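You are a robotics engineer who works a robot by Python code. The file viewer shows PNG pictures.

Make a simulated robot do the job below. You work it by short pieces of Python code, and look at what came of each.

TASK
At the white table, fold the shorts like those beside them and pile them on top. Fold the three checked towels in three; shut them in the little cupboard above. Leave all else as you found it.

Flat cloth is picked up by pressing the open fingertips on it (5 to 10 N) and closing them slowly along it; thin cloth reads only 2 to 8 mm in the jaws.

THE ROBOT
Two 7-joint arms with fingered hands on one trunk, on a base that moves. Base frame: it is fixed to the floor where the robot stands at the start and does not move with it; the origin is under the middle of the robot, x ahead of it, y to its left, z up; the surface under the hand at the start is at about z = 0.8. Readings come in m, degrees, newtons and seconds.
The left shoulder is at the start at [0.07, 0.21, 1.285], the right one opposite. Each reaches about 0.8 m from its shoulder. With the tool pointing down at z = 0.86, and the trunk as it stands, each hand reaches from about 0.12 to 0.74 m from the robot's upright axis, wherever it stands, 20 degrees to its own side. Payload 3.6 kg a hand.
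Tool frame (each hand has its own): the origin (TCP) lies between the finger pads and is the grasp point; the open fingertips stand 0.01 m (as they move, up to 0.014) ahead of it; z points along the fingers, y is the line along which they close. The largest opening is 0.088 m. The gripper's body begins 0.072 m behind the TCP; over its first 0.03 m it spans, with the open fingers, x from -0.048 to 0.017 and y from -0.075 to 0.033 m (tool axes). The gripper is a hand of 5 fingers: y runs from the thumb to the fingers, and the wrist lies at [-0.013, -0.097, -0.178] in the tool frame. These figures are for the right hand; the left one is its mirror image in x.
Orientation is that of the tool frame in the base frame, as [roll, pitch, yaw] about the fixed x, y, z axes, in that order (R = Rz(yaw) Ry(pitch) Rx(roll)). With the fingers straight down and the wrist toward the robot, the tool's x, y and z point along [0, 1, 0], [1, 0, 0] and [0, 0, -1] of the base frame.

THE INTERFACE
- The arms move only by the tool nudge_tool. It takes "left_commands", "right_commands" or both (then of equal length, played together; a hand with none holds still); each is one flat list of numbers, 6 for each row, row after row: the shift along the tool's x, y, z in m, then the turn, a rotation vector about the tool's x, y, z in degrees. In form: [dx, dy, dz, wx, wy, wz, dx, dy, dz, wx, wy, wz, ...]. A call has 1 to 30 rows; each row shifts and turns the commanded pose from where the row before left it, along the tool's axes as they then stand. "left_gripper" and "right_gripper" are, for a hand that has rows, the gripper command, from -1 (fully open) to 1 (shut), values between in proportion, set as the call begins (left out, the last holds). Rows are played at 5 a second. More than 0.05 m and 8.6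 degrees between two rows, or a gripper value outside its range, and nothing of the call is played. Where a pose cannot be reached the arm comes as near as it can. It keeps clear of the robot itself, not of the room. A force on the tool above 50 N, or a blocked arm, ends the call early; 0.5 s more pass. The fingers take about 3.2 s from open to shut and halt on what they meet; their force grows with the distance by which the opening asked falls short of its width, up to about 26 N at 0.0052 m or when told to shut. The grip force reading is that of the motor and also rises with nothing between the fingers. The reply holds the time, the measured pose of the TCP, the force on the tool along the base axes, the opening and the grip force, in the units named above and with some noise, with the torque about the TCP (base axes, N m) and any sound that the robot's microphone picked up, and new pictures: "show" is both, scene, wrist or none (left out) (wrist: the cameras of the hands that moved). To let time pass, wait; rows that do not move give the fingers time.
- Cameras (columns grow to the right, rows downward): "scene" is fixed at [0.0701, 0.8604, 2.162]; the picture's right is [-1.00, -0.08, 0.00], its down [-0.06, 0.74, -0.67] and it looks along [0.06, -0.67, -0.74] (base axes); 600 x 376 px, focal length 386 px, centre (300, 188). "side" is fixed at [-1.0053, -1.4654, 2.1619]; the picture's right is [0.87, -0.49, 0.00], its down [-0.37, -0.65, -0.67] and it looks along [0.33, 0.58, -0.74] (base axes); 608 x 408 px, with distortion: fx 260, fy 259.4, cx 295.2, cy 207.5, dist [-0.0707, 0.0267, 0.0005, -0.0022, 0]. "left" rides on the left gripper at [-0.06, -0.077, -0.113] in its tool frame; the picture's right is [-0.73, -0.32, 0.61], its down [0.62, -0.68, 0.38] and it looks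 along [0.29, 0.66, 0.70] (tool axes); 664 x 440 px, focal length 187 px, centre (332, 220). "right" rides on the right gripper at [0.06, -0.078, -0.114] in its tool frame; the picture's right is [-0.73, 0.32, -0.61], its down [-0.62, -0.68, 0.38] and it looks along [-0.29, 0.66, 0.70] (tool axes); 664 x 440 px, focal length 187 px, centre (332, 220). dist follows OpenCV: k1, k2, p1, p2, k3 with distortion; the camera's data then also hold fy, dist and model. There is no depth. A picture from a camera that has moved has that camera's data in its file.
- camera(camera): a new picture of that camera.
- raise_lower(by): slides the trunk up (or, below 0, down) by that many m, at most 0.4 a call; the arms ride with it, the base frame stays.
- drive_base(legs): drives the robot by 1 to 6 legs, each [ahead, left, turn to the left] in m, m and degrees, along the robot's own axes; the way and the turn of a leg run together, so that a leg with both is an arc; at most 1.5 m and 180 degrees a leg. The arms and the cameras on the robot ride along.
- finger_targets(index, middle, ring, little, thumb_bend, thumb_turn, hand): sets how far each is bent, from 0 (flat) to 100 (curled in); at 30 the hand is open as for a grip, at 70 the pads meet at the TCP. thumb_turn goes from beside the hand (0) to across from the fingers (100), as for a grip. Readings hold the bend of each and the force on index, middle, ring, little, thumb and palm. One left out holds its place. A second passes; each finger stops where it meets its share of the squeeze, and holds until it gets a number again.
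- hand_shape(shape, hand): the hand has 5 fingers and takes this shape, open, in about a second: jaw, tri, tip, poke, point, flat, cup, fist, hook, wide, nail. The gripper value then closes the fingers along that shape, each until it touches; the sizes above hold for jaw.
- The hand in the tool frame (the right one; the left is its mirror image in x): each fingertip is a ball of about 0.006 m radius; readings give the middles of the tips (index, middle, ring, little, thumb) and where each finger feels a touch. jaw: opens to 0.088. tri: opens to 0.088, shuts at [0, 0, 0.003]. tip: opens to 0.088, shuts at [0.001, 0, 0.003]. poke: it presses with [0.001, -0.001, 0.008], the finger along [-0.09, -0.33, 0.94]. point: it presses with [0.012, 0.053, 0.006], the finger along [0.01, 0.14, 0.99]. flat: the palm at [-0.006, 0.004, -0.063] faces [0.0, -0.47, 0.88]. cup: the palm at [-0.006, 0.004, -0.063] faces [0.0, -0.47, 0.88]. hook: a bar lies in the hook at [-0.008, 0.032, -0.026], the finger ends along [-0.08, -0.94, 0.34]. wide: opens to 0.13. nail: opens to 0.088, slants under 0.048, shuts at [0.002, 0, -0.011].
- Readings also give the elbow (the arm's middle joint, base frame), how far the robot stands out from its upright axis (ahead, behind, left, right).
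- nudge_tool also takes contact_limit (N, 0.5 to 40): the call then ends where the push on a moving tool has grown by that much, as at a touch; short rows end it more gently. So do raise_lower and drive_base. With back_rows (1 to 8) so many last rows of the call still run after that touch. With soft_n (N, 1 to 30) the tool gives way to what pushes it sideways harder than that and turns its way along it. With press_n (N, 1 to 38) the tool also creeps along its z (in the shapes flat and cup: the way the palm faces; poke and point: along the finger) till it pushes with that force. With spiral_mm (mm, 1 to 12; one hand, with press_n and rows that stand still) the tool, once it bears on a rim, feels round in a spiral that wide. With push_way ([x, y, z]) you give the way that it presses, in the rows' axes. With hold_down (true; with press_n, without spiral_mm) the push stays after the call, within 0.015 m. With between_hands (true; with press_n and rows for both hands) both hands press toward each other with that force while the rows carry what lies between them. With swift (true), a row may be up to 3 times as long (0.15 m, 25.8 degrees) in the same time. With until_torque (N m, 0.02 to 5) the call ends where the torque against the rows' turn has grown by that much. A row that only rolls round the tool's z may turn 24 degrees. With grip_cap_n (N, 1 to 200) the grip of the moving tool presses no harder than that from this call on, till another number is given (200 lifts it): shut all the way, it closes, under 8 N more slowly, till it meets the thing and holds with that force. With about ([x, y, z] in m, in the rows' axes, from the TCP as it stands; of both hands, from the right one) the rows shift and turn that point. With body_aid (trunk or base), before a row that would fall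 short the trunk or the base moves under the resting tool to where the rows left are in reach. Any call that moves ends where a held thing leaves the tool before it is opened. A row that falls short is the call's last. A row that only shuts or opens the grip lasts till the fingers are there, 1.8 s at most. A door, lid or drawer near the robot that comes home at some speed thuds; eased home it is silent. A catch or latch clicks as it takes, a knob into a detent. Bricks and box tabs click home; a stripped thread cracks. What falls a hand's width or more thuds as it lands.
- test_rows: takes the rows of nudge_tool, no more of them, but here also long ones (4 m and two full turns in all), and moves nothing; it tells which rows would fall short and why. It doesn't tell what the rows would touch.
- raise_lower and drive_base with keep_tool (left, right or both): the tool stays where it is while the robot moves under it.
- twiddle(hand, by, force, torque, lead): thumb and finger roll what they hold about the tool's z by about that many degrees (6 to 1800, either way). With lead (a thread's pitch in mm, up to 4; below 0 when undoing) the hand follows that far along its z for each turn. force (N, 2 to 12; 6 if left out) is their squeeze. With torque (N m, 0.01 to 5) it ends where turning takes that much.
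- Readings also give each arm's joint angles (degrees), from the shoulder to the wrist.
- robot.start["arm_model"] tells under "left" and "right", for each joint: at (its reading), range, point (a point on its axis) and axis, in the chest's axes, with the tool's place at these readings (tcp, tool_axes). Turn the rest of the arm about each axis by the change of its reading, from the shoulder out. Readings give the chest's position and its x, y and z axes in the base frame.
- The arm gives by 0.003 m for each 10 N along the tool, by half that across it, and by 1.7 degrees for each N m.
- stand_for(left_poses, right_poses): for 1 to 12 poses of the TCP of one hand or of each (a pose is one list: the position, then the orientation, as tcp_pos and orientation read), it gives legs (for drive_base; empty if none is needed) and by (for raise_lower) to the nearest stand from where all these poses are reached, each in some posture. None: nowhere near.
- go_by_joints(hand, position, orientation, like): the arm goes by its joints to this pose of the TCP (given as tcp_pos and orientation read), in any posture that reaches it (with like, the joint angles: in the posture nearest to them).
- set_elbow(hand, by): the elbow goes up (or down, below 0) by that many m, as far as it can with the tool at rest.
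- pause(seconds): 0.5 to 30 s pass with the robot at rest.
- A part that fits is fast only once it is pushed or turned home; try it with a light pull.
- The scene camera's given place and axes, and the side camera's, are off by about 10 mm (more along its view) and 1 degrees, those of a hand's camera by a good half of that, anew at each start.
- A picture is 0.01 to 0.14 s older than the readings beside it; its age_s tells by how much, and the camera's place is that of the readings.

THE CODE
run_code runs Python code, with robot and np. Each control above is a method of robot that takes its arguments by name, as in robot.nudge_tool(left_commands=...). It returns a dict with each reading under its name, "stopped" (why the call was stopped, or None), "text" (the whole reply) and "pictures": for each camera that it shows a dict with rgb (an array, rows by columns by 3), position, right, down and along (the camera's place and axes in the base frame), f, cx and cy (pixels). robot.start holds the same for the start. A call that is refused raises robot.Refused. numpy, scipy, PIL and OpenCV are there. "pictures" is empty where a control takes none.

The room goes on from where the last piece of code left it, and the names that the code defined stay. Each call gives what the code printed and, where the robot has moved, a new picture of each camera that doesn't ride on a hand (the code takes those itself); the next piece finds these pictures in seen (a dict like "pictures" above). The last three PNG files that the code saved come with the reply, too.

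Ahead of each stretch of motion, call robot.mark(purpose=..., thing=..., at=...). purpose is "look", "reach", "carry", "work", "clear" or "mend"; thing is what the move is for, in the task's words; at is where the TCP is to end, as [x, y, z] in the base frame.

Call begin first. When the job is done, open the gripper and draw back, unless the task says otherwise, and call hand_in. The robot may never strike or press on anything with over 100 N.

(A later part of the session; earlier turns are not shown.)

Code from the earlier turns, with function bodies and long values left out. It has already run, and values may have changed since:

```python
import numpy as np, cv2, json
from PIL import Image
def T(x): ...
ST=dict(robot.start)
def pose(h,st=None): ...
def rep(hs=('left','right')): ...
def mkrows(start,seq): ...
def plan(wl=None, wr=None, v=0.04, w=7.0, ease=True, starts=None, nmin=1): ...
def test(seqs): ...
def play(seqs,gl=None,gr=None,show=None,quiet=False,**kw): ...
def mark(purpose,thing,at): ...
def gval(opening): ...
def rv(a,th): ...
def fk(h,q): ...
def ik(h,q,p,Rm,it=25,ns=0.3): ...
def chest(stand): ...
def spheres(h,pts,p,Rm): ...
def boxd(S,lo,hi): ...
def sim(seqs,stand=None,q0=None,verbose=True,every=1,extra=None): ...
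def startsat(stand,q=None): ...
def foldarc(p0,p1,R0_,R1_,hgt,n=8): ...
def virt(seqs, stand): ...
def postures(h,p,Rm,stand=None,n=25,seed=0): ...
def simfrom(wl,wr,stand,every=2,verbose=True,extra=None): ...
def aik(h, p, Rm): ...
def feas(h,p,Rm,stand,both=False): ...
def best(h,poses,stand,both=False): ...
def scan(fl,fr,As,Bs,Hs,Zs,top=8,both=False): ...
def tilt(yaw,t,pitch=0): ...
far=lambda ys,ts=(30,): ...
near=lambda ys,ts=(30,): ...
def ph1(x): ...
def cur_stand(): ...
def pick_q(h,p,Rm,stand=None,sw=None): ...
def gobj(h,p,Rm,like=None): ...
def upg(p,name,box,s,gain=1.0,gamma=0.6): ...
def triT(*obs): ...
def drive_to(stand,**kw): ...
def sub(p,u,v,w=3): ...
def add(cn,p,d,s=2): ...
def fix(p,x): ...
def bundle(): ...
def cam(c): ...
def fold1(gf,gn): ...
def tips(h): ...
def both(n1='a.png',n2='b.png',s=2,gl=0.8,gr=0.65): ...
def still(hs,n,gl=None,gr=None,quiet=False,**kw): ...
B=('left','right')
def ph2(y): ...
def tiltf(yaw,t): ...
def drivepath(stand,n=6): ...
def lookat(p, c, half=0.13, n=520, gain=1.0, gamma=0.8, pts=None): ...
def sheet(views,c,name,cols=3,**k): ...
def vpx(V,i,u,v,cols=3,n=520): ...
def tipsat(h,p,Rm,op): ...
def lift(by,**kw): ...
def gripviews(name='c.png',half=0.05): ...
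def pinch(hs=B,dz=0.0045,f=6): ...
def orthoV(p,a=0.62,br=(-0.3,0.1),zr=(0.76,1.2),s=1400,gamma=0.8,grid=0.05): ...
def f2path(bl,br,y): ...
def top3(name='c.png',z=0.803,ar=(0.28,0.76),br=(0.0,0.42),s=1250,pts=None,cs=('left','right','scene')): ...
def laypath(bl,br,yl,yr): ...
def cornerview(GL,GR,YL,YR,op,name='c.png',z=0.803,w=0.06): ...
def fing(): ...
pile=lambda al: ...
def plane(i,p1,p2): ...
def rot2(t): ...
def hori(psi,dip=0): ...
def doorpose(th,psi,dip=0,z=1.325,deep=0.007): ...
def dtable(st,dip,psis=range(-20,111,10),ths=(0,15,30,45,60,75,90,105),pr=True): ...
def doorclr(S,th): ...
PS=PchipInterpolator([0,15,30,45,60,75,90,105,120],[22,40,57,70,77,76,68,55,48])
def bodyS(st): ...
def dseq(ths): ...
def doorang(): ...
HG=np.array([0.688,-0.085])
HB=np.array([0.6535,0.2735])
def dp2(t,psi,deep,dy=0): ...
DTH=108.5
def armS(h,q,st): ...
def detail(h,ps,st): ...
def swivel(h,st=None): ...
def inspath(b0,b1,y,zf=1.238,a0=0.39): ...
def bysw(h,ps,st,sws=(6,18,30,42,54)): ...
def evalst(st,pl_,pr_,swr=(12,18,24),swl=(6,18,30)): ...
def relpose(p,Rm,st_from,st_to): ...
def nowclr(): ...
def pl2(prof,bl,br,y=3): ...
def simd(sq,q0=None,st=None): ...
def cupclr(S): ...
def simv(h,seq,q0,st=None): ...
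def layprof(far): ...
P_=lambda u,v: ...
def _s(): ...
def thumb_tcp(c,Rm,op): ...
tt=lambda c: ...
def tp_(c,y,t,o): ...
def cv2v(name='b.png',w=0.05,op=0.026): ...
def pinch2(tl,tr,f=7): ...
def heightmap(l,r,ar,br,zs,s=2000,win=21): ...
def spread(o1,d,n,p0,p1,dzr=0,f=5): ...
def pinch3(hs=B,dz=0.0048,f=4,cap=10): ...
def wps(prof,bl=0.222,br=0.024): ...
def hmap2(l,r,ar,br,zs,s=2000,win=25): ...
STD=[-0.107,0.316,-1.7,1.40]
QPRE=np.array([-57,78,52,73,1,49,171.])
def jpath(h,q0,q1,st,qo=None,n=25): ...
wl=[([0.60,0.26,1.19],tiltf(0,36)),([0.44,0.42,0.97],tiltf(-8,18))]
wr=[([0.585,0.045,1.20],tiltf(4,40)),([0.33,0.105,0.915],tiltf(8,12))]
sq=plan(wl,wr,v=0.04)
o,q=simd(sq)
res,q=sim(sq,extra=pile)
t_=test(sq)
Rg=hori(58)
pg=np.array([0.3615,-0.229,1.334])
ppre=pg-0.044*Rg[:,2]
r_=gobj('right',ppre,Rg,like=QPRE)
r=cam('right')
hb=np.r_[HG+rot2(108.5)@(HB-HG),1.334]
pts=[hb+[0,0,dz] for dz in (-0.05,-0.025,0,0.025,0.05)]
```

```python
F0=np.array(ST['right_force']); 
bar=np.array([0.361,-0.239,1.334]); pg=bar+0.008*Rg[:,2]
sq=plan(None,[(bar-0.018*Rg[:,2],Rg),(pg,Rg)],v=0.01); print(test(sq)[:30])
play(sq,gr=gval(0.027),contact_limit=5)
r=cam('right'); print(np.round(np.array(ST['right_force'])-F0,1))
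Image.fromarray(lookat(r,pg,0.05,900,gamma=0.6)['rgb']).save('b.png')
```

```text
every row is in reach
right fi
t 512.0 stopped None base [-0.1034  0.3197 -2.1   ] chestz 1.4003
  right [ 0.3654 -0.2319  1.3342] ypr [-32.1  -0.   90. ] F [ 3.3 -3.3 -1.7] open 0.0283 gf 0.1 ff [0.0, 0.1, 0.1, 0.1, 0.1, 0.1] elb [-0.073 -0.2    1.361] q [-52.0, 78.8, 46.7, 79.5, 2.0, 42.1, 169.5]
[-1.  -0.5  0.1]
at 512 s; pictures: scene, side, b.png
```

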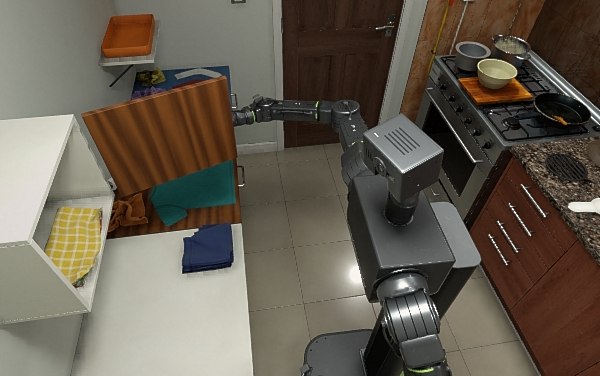

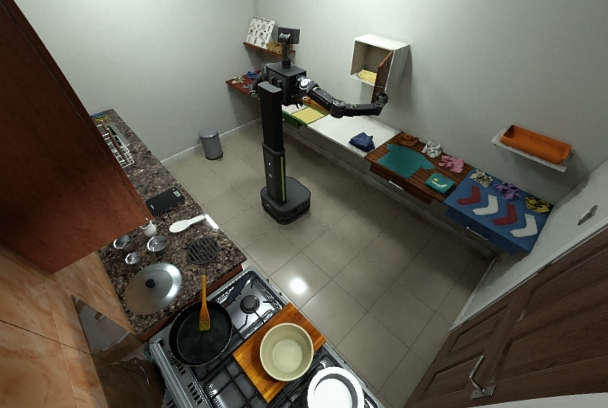

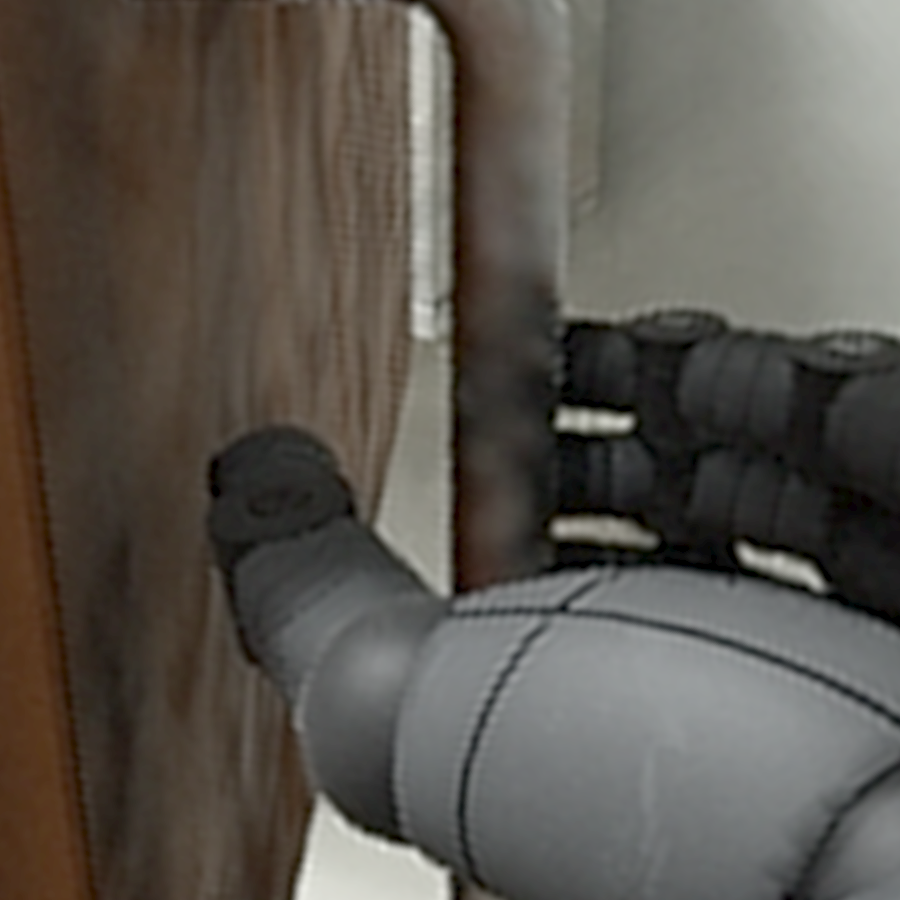

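```python
still(('right',),2,gr=1,grip_cap_n=16,soft_n=10)
print({k:ST[k] for k in ST if k.startswith('right') and ('touch' in k or 'force' in k)})
def dstate(deep=0.008):
    p,Rm=pose('right'); b_=(p-deep*Rm[:,2])[:2]-HG
    th=(np.degrees(np.arctan2(b_[1],b_[0])-np.arctan2(*(HB-HG)[::-1]))+90)%360-90
    psi=np.degrees(np.arctan2(Rm[1,2],Rm[0,2]))
    F=T(np.array(ST['right_force'])); u=b_/np.linalg.norm(b_)
    print('door %.1f r %.4f psi %.1f z %.4f Frad %.1f Ftan(opening) %.1f Fz %.1f'%(th,np.linalg.norm(b_),psi,p[2],F[:2]@u,F[:2]@np.array([-u[1],u[0]]),F[2]))
    return th,np.linalg.norm(b_),psi
def darc(th1,n,deep=0.008,r1=None,wts=None):
    th0,r0,psi0=dstate(deep); r1=r0 if r1 is None else r1
    a0=np.arctan2(*(HB-HG)[::-1]); f=np.cumsum(wts if wts is not None else np.ones(n)); f=f/f[-1]; out=[]
    dpsi=psi0-float(PS(min(th0,108.5)))
    for k in f:
        t=th0+(th1-th0)*k; rr=r0+(r1-r0)*k; ps=float(PS(min(max(t,0),108.5)))+dpsi*(1-k); Rm=hori(ps)
        b_=HG+rr*np.array([np.cos(a0+np.radians(t)),np.sin(a0+np.radians(t))])
        out.append((np.r_[b_,1.334]+deep*Rm[:,2],Rm))
    return {'right':out}
mark('work','cupboard door',[0.661,0.2765,1.334])
sq=darc(80,10,wts=[0.4,0.8]+[1]*8); t_=test(sq); print(t_[:200])
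if t_.startswith('every'):
    play(sq,soft_n=8); dstate()
    Image.fromarray(lookat(cam('right'),pose('right')[0],0.05,800,gamma=0.6)['rgb']).save('b.png')
```

```text
t 514.3 stopped None base [-0.1034  0.3197 -2.1   ] chestz 1.4003
  right [ 0.3668 -0.2301  1.3346] ypr [-32.    0.1  90. ] F [ 8.8 -1.2 -1. ] open 0.0 gf 16.5 ff [9.5, 2.7, 2.0, 1.8, 12.6, 0.0] elb [-0.073 -0.2    1.361] q [-51.9, 78.7, 46.7, 79.7, 2.1, 42.0, 169.3]
{'right_force': [8.8, 1.0, -1.0], 'right_gripper_force': 16.5, 'right_finger forces': [9.5, 2.7, 2.0, 1.8, 12.6, 0.0], 'right_mean force': [7.6, 0.13, -1.55], 'right_touch': [[0.005, 0.0058, -0.0092], [-0.0084, 0.0007, -0.0031], [-0.023, 0.0042, -0.0051], [-0.0357, 0.0058, -0.0103], [0.0001, -0.005, -0.006]]}
door 109.5 r 0.3591 psi 58.0 z 1.3346 Frad -7.5 Ftan(opening) 4.8 Fz -1.0
every row is in reach
right fingertips at the last pose, as now bent (base frame): [[0.337, 0.033, 1.338], [0.333, 0.032, 1.325], [0.336, 0.031, 1.311], [0.343, 0.02, 1.298], [0.327, 0.031, 1.334]]
t 516.9 stopped None base [-0.1035  0.3197 -2.1   ] chestz 1.4002
  right [ 0.3313 -0.0513  1.3339] ypr [-15.7   0.1  90. ] F [ 6.5 -2.9 -2.6] open 0.0 gf 16.4 ff [5.0, 0.0, 0.3, 0.5, 1.3, 0.1] elb [-0.103 -0.194  1.349] q [-58.4, 72.7, 51.6, 111.2, -4.5, 32.2, 171.9]
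door 80.4 r 0.3598 psi 74.3 z 1.3339 Frad -6.7 Ftan(opening) 2.4 Fz -2.6
at 517 s; pictures: scene, side, b.png
```

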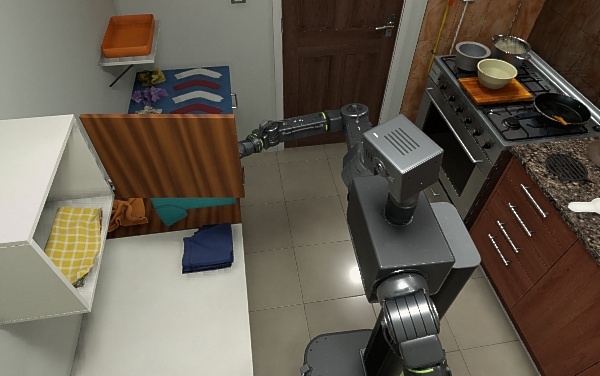

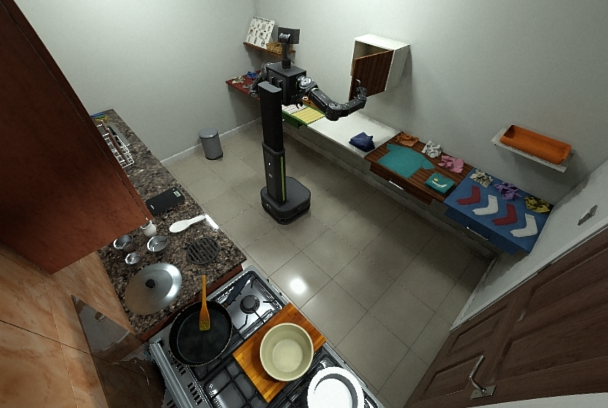

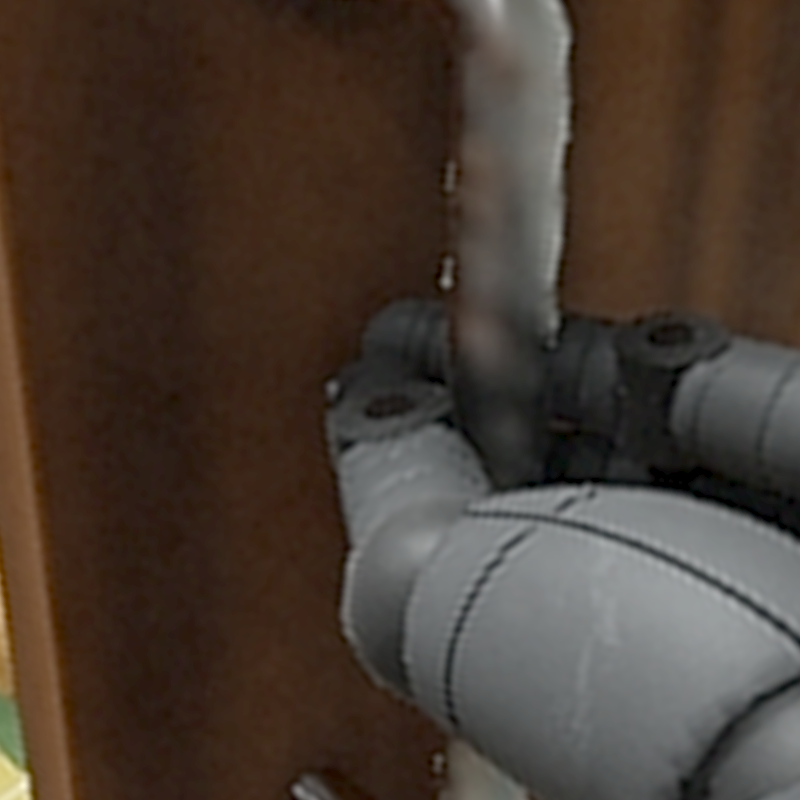

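```python
DP=0.018
sq=darc(45,10,deep=DP,r1=0.3602,wts=[0.5]+[1]*9); t_=test(sq); print(t_[:60])
if t_.startswith('every'):
    r_=play(sq,soft_n=8); th,rr,ps=dstate(DP)
    if not r_['stopped'] and abs(th-45)<4:
        sq=darc(7,11,deep=DP,r1=0.3602,wts=[1]*9+[0.7,0.35]); t_=test(sq); print(t_[:60])
        if t_.startswith('every'):
            r_=play(sq,soft_n=8); dstate(DP); print([x for x in r_['text'].split('\n') if 'sound' in x.lower() or 'hear' in x.lower()])
    upg(cam('right'),'b.png',(0,0,664,440),2,1,0.65)
```

```text
door 81.9 r 0.3619 psi 74.3 z 1.3339 Frad -6.6 Ftan(opening) 2.6 Fz -2.6
every row is in reach
right fingertips at the last pose, as 
t 519.6 stopped None base [-0.1034  0.3197 -2.1   ] chestz 1.4003
  right [0.4152 0.1609 1.334 ] ypr [-19.7  -0.5  90.1] F [ 7.3 -6.2 -1.8] open 0.0 gf 16.1 ff [12.6, 0.0, 0.1, 0.1, 8.8, 0.0] elb [ 0.045 -0.164  1.274] q [28.9, 62.2, -34.8, 126.3, 19.3, -18.0, 138.3]
door 45.1 r 0.3609 psi 70.3 z 1.3340 Frad -9.6 Ftan(opening) 0.1 Fz -1.8
door 45.1 r 0.3609 psi 70.3 z 1.3340 Frad -9.6 Ftan(opening) 0.1 Fz -1.8
every row is in reach
right fingertips at the last pose, as 
t 522.5 stopped None base [-0.1034  0.3197 -2.1   ] chestz 1.4003
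  right [0.6255 0.2782 1.3342] ypr [-59.2   0.3  90. ] F [ 5.4 -3.3 -0.4] open 0.0 gf 16.8 ff [8.5, 0.0, 0.1, 0.4, 3.5, 0.0] elb [0.197 0.117 1.209] q [46.9, -1.1, -34.5, 79.2, -36.8, -50.0, 142.3]
door 6.9 r 0.3625 psi 30.8 z 1.3342 Frad -4.4 Ftan(opening) -4.5 Fz -0.4
[]
at 522 s; pictures: scene, side, b.png
```

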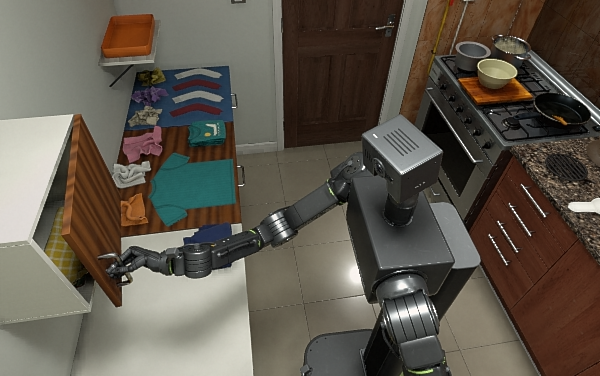

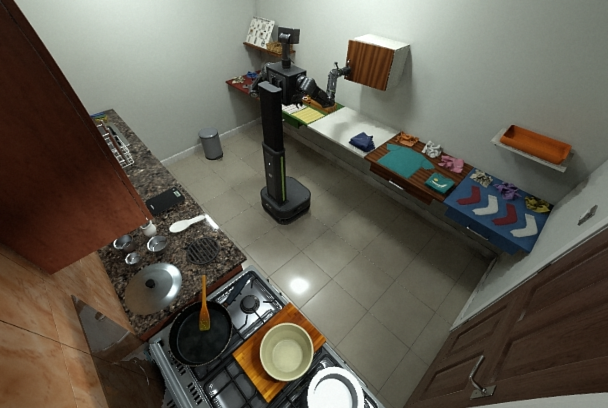

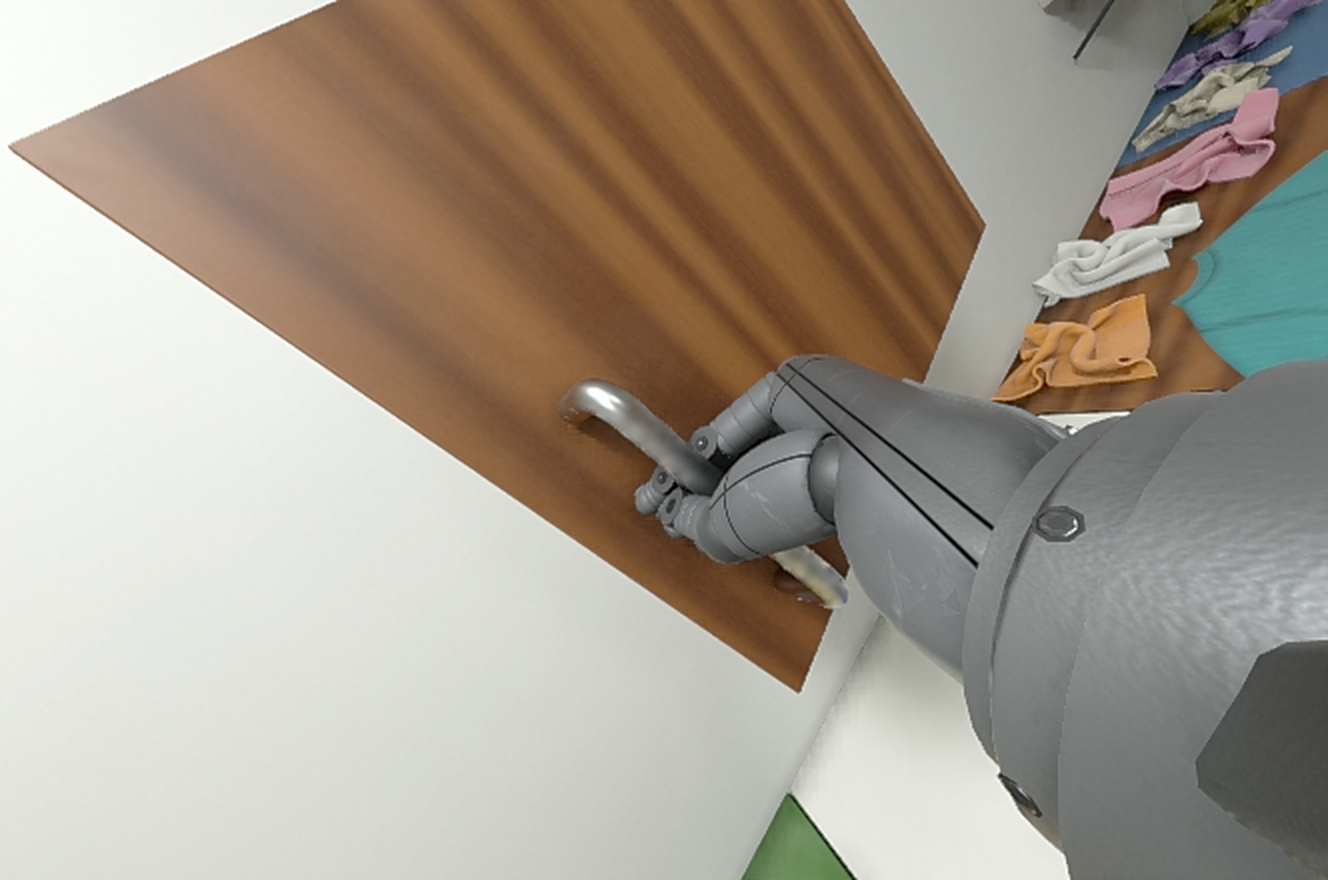

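```python
sq=darc(-2.0,12,deep=DP,r1=0.3612); t_=test(sq); print(t_[:60])
r_=play(sq,contact_limit=12); dstate(DP); print(r_['text'][:1500])
s=cam('scene'); Image.fromarray(np.hstack([lookat(s,np.array([0.70,0.25,1.40]),0.22,800)['rgb'],lookat(cam('side'),np.array([0.70,0.12,1.38]),0.3,800,gamma=0.6)['rgb']])).save('b.png')
```

```text
door 6.9 r 0.3625 psi 30.8 z 1.3342 Frad -4.4 Ftan(opening) -4.5 Fz -0.4
every row is in reach
right fingertips at the last pose, as 
t 525.5 stopped None base [-0.1035  0.3197 -2.1   ] chestz 1.4013
  right [0.6798 0.2827 1.3344] ypr [-68.3   0.1  90.4] F [-0.6  1.  -0.1] open 0.0 gf 16.3 ff [5.8, 0.0, 0.0, 1.5, 6.7, 0.1] elb [0.243 0.132 1.291] q [65.7, -2.7, -55.0, 51.8, -35.8, -56.6, 168.8]
door -1.5 r 0.3619 psi 21.7 z 1.3344 Frad 1.0 Ftan(opening) 0.5 Fz -0.1
clock: 525.5
left_tcp_pos: [0.1656, 0.6074, 0.9701]
left_orientation: [162.3, -2.5, 100.3]
left_force: [0.2, 0.3, 0.2]
left_ft_torque: [-0.04, 0.06, -0.02]
left_opening: 0.0245
left_gripper_force: 0.1
left_shape: jaw
left_bend: [59.0, 59.0, 59.0, 59.0, 58.0, 100.0]
left_finger forces: [0.0, 0.0, 0.0, 0.0, 0.0, 0.0]
left_fingertips: [[-0.0049, 0.0177, 0.0029], [0.0098, 0.0179, 0.0046], [0.0218, 0.0179, 0.0007], [0.0353, 0.0199, -0.0108], [-0.0003, -0.0194, 0.0019]]
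left_joint angles: [-19.4, 44.0, -22.6, 120.3, -16.7, -43.1, 56.7]
left_elbow: [-0.246, 0.692, 1.177]
right_tcp_pos: [0.5912, 0.4388, 1.3344]
right_orientation: [13.3, -89.6, -157.6]
right_force: [-0.8, 0.8, -0.1]
right_ft_torque: [-0.15, -0.1, -0.15]
right_opening: 0.0
right_gripper_force: 16.3
right_shape: jaw
right_bend: [71.0, 73.0, 73.0, 72.0, 72.0, 100.0]
right_finger forces: [5.8, 0.0, 0.0, 1.5, 6.7, 0.1]
right_fingertips: [[0.0075, -0.0027, 0.0027], [-0.0079, -0.0023, 0.0023], [-0.0221, -0.0011, -0.0008], [-0.0355, 0.0002, -0.0097], [0.0018, 0.0007, -0.0005]]
right_touch: [[0.0077, 0.0037, -0.0241], -, -, [-0.0403, 0.0034, -0.0258], [0.0006, -0.0075, -0.0253]]
right_joint angles: [65.7, -2.7, -55.0, 51.8, -35.8, -56.6, 168.8]
right_elbow: [0.204, 0.187, 1.291]
right joints allow a turn about the tool's z of: [190.0, -70.0]
trunk travel left (down, up): [-0.936, 0.004]
robot x, y, heading: [-0.1778, 0.2852, 11.9]
stands out: [0.8, 0.27, 0.5, 0.27]
chest position: [-0.1772, 0.2834, 1.4013]
chest axes: [[0.9784
at 525 s; pictures: scene, side, b.png
```

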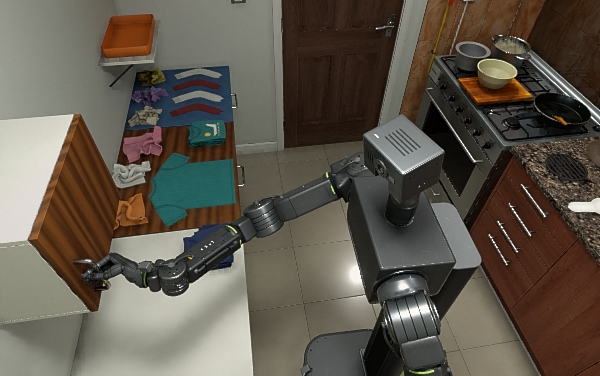

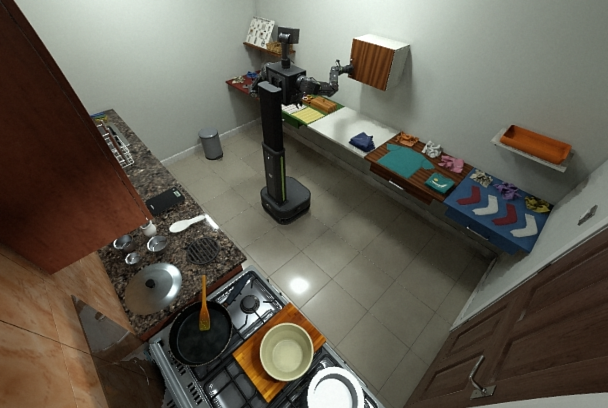

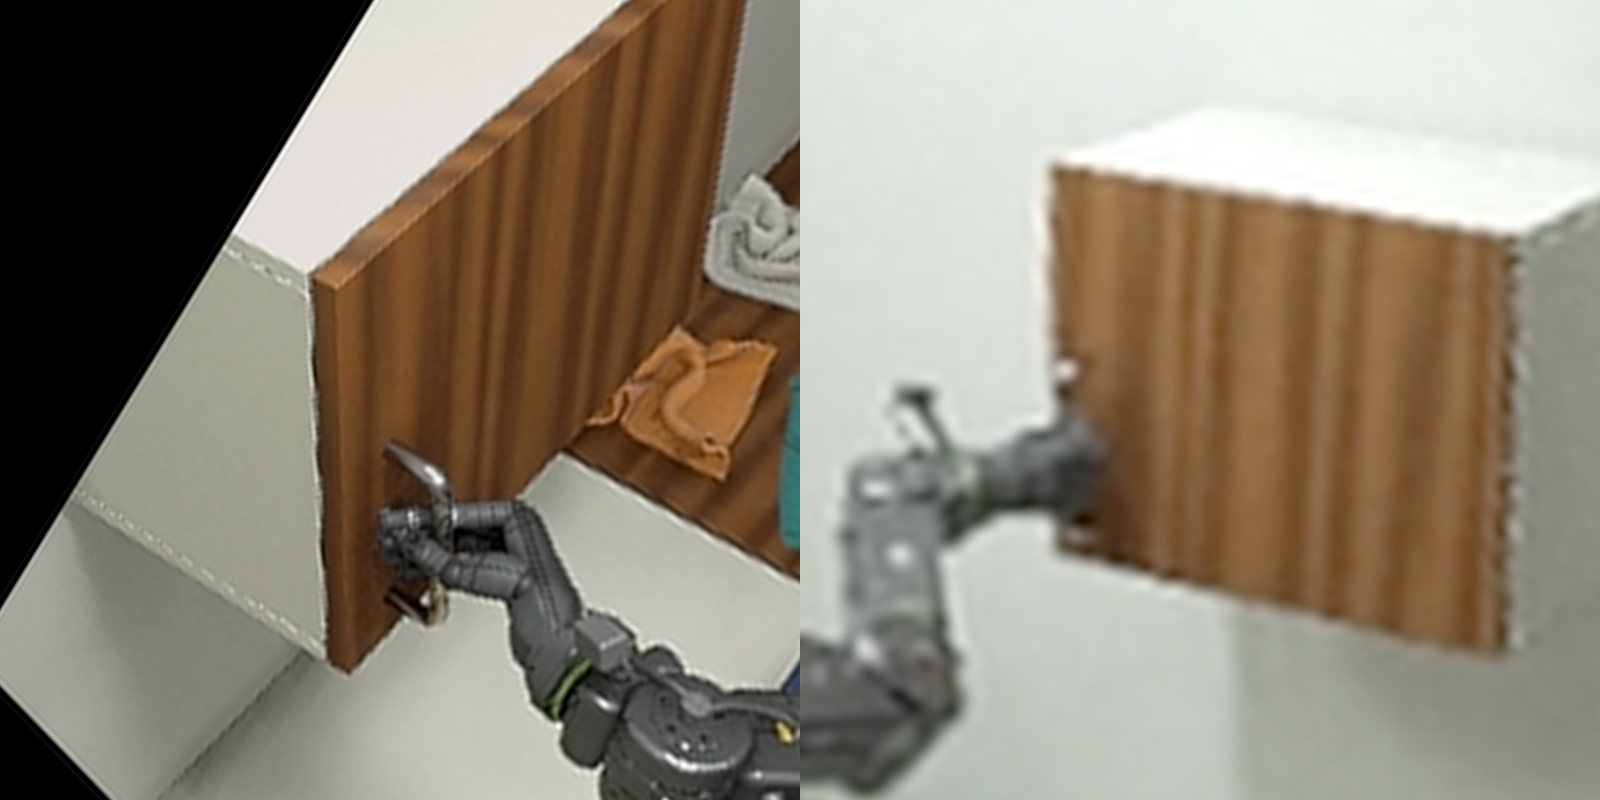

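```python
print(r_['text'][1500:])
s0=robot.start['pictures']['scene']; s=cam('scene')
a0=np.asarray(s0['rgb']); a1=np.asarray(s['rgb'])
def crop(im,x0,y0,x1,y1,k): return cv2.resize(im[y0:y1,x0:x1].astype(np.uint8),None,fx=k,fy=k,interpolation=cv2.INTER_CUBIC)
Image.fromarray(np.hstack([crop(a0,10,210,120,325,8),crop(a1,10,210,120,325,8)])).save('b.png')
g0=a0.astype(float).mean(-1); g1=a1.astype(float).mean(-1)
for y in (236,240,250,260,270): print(y,np.round(g0[y,24:62]).astype(int).tolist(),'\n   ',np.round(g1[y,24:62]).astype(int).tolist())
```

```text
, 0.2069, -0.0015], [-0.2069, 0.9784, -0.0012], [0.0012, 0.0014, 1.0]]
heard: click
236 [219, 219, 220, 220, 168, 120, 88, 93, 97, 100, 100, 99, 99, 119, 66, 68, 69, 66, 61, 57, 52, 45, 41, 41, 45, 49, 50, 51, 52, 53, 54, 58, 61, 64, 65, 62, 62, 64] 
    [219, 220, 220, 221, 169, 120, 86, 93, 98, 100, 101, 98, 99, 119, 66, 66, 67, 66, 62, 57, 50, 46, 42, 42, 46, 49, 50, 51, 53, 54, 56, 59, 61, 63, 65, 64, 62, 63]
240 [200, 188, 191, 123, 91, 39, 39, 46, 46, 47, 48, 48, 47, 54, 70, 71, 69, 67, 68, 66, 65, 61, 58, 53, 46, 40, 40, 44, 47, 50, 52, 52, 54, 55, 59, 59, 62, 65] 
    [200, 186, 189, 123, 91, 39, 39, 46, 47, 49, 49, 49, 49, 54, 69, 70, 68, 65, 69, 68, 64, 61, 57, 52, 45, 42, 41, 44, 49, 50, 51, 51, 54, 56, 60, 61, 63, 64]
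250 [142, 144, 145, 144, 143, 144, 142, 142, 143, 141, 146, 170, 120, 90, 41, 44, 47, 48, 49, 51, 48, 47, 70, 69, 64, 62, 62, 61, 61, 58, 54, 50, 44, 40, 44, 45, 50, 54] 
    [143, 143, 143, 143, 143, 143, 143, 143, 143, 140, 145, 170, 122, 90, 41, 44, 48, 48, 49, 52, 49, 49, 69, 68, 65, 63, 62, 61, 60, 60, 54, 50, 45, 41, 43, 45, 49, 53]
260 [142, 142, 142, 141, 141, 141, 141, 142, 143, 143, 143, 142, 141, 142, 142, 141, 141, 142, 139, 148, 195, 91, 22, 32, 37, 41, 45, 47, 48, 48, 52, 63, 63, 61, 58, 57, 56, 52] 
    [141, 142, 143, 143, 141, 142, 142, 141, 142, 142, 142, 141, 142, 142, 141, 141, 143, 143, 140, 150, 197, 91, 21, 32, 39, 42, 46, 45, 47, 48, 52, 63, 62, 61, 58, 56, 58, 54]
270 [139, 140, 140, 139, 140, 141, 139, 140, 141, 140, 140, 140, 139, 139, 139, 139, 139, 139, 140, 139, 141, 140, 140, 139, 139, 139, 139, 137, 147, 195, 80, 42, 30, 34, 36, 38, 41, 39] 
    [141, 140, 140, 140, 139, 139, 139, 139, 139, 140, 140, 139, 140, 141, 141, 140, 140, 139, 140, 140, 139, 141, 142, 141, 140, 140, 138, 136, 145, 196, 82, 42, 31, 33, 36, 38, 41, 40]
at 525 s; pictures: b.png
```

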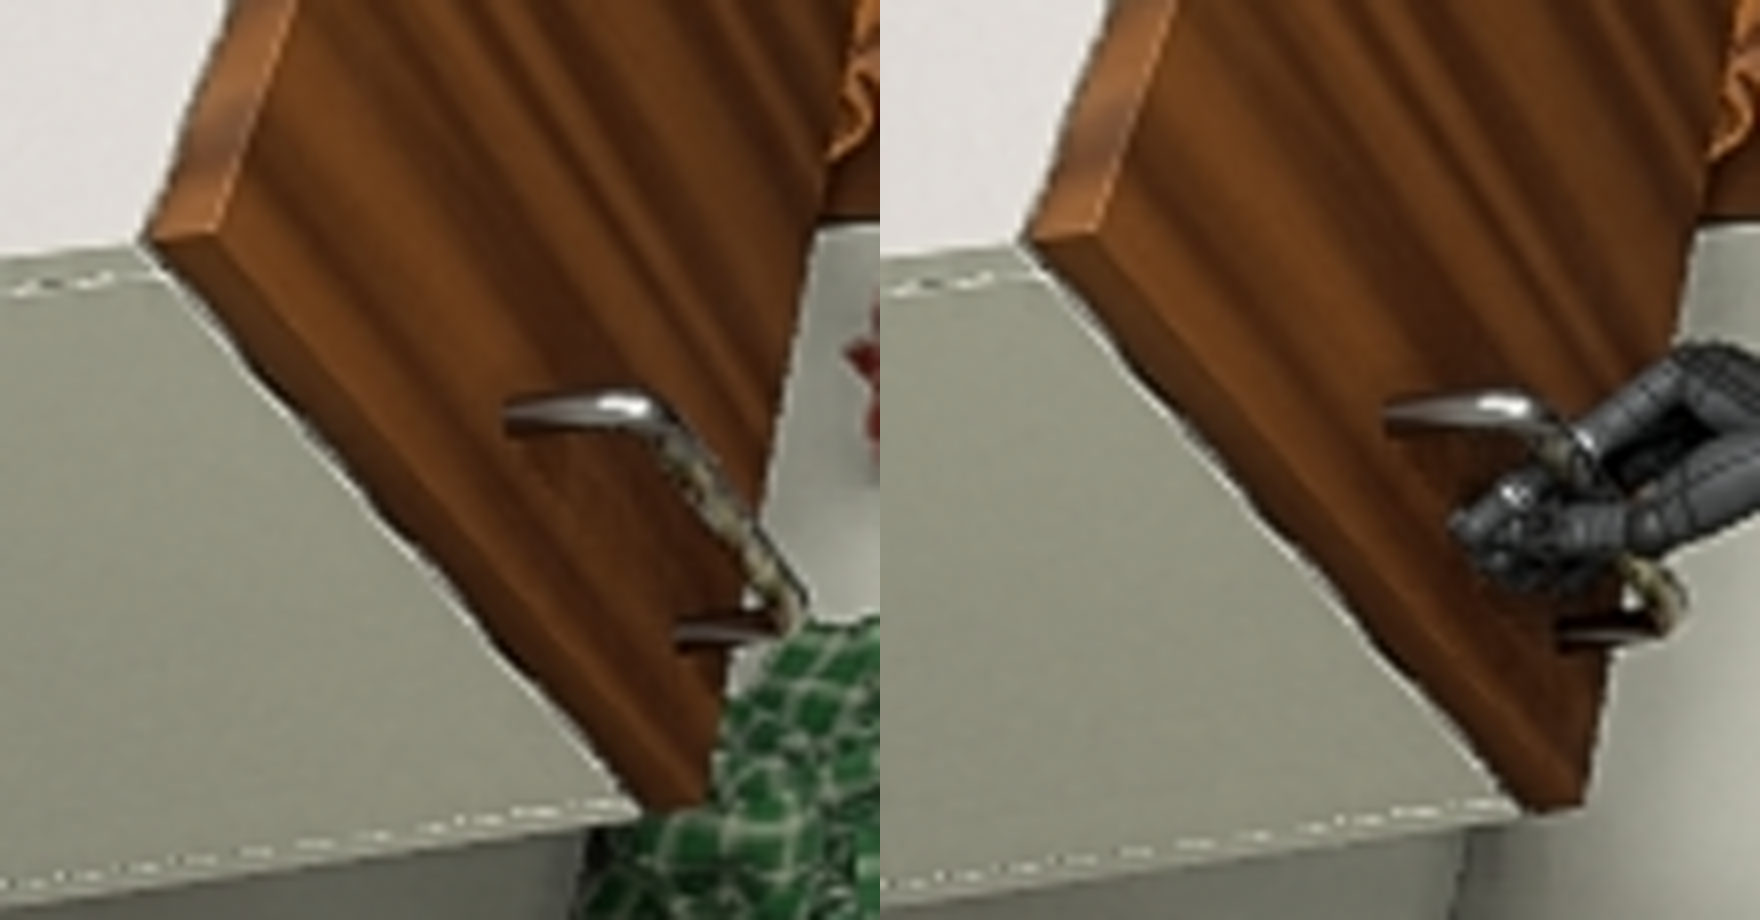

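```python
p,Rm=pose('right'); zt=Rm[:,2]
mark('clear','cupboard door',[0.42,0.16,1.25])
ds=np.cumsum([0.001,0.003,0.004,0.004,0.004,0.005,0.009,0.015,0.02])
r_=play({'right':[(p-d*zt,Rm) for d in ds]},gr=gval(0.034),grip_cap_n=200); print([x for x in r_['text'].split('\n') if 'heard' in x])
p,Rm=pose('right'); pl,Rl=pose('left')
sq=plan([(pl+np.array([-0.025,0,0.0]),Rl),(pl+np.array([-0.05,-0.005,0.0]),Rl)],[(p-0.08*zt+np.array([0,0,-0.01]),hori(26)),(np.array([0.43,0.16,1.27]),hori(34))],v=0.035)
t_=test(sq); print(t_[:40]); res,q=sim(sq,extra=pile)
if t_.startswith('every') and res[:,2].min()>0.03:
    r_=play(sq,gl=-1,gr=-1); print([x for x in r_['text'].split('\n') if 'heard' in x])
s,sd=cam('scene'),cam('side')
a1=np.asarray(s['rgb']); b0=np.asarray(robot.start['pictures']['side']['rgb']); b1=np.asarray(sd['rgb'])
Image.fromarray(np.hstack([crop(a0,0,50,290,376,3),crop(a1,0,50,290,376,3)])).save('a.png')
Image.fromarray(np.vstack([crop(b0,200,10,570,260,4),crop(b1,200,10,570,260,4)])).save('b.png')
Image.fromarray(np.hstack([lookat(s,np.array([0.47,-0.13,0.85]),0.17,800,gamma=0.55)['rgb'],lookat(sd,np.array([0.47,-0.13,0.85]),0.17,800,gamma=0.55)['rgb']])).save('c.png')
```

```text
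t 530.7 stopped None base [-0.1035  0.3197 -2.1   ] chestz 1.4016
  right [0.6219 0.2554 1.3347] ypr [-68.4  -0.1  90. ] F [ 4.4 -0.9  0.1] open 0.0333 gf 0.0 ff [0.0, 0.0, 0.0, 0.0, 0.0, 0.0] elb [0.224 0.072 1.251] q [57.6, 8.5, -54.9, 78.7, -31.8, -68.0, 160.7]
[]
every row is in reach
left fingertips at
 err 0.000 margin 14 arms 0.284 cup 0.063 body 0.031 table 0.231 extra 0.331 | qL [-24.  53. -31. 126. -30. -48.  74.] qR [  1.   5. -12. 130. -19. -42. 109.]
t 533.7 stopped None base [-0.1034  0.3197 -2.1   ] chestz 1.4022
  left [0.2583 0.544  0.9694] ypr [-4.5 17.6  2.7] F [-0.6  0.6  0.2] open 0.0829 gf 0.0 ff [0.0, 0.0, 0.0, 0.0, 0.0, 0.0] elb [-0.113  0.73   1.189] q [-30.3, 43.2, -19.7, 125.6, -24.7, -42.2, 60.1]
  right [0.4299 0.16   1.2695] ypr [-56.   -0.1  90. ] F [ 4.9 -1.9 -0.3] open 0.0819 gf 0.1 ff [0.0, 0.0, 0.1, 0.0, 0.0, 0.1] elb [ 0.042 -0.063  1.158] q [15.2, 35.3, -35.9, 129.4, -32.1, -58.4, 151.1]
[]
at 534 s; pictures: scene, side, a.png, b.png, c.png
```

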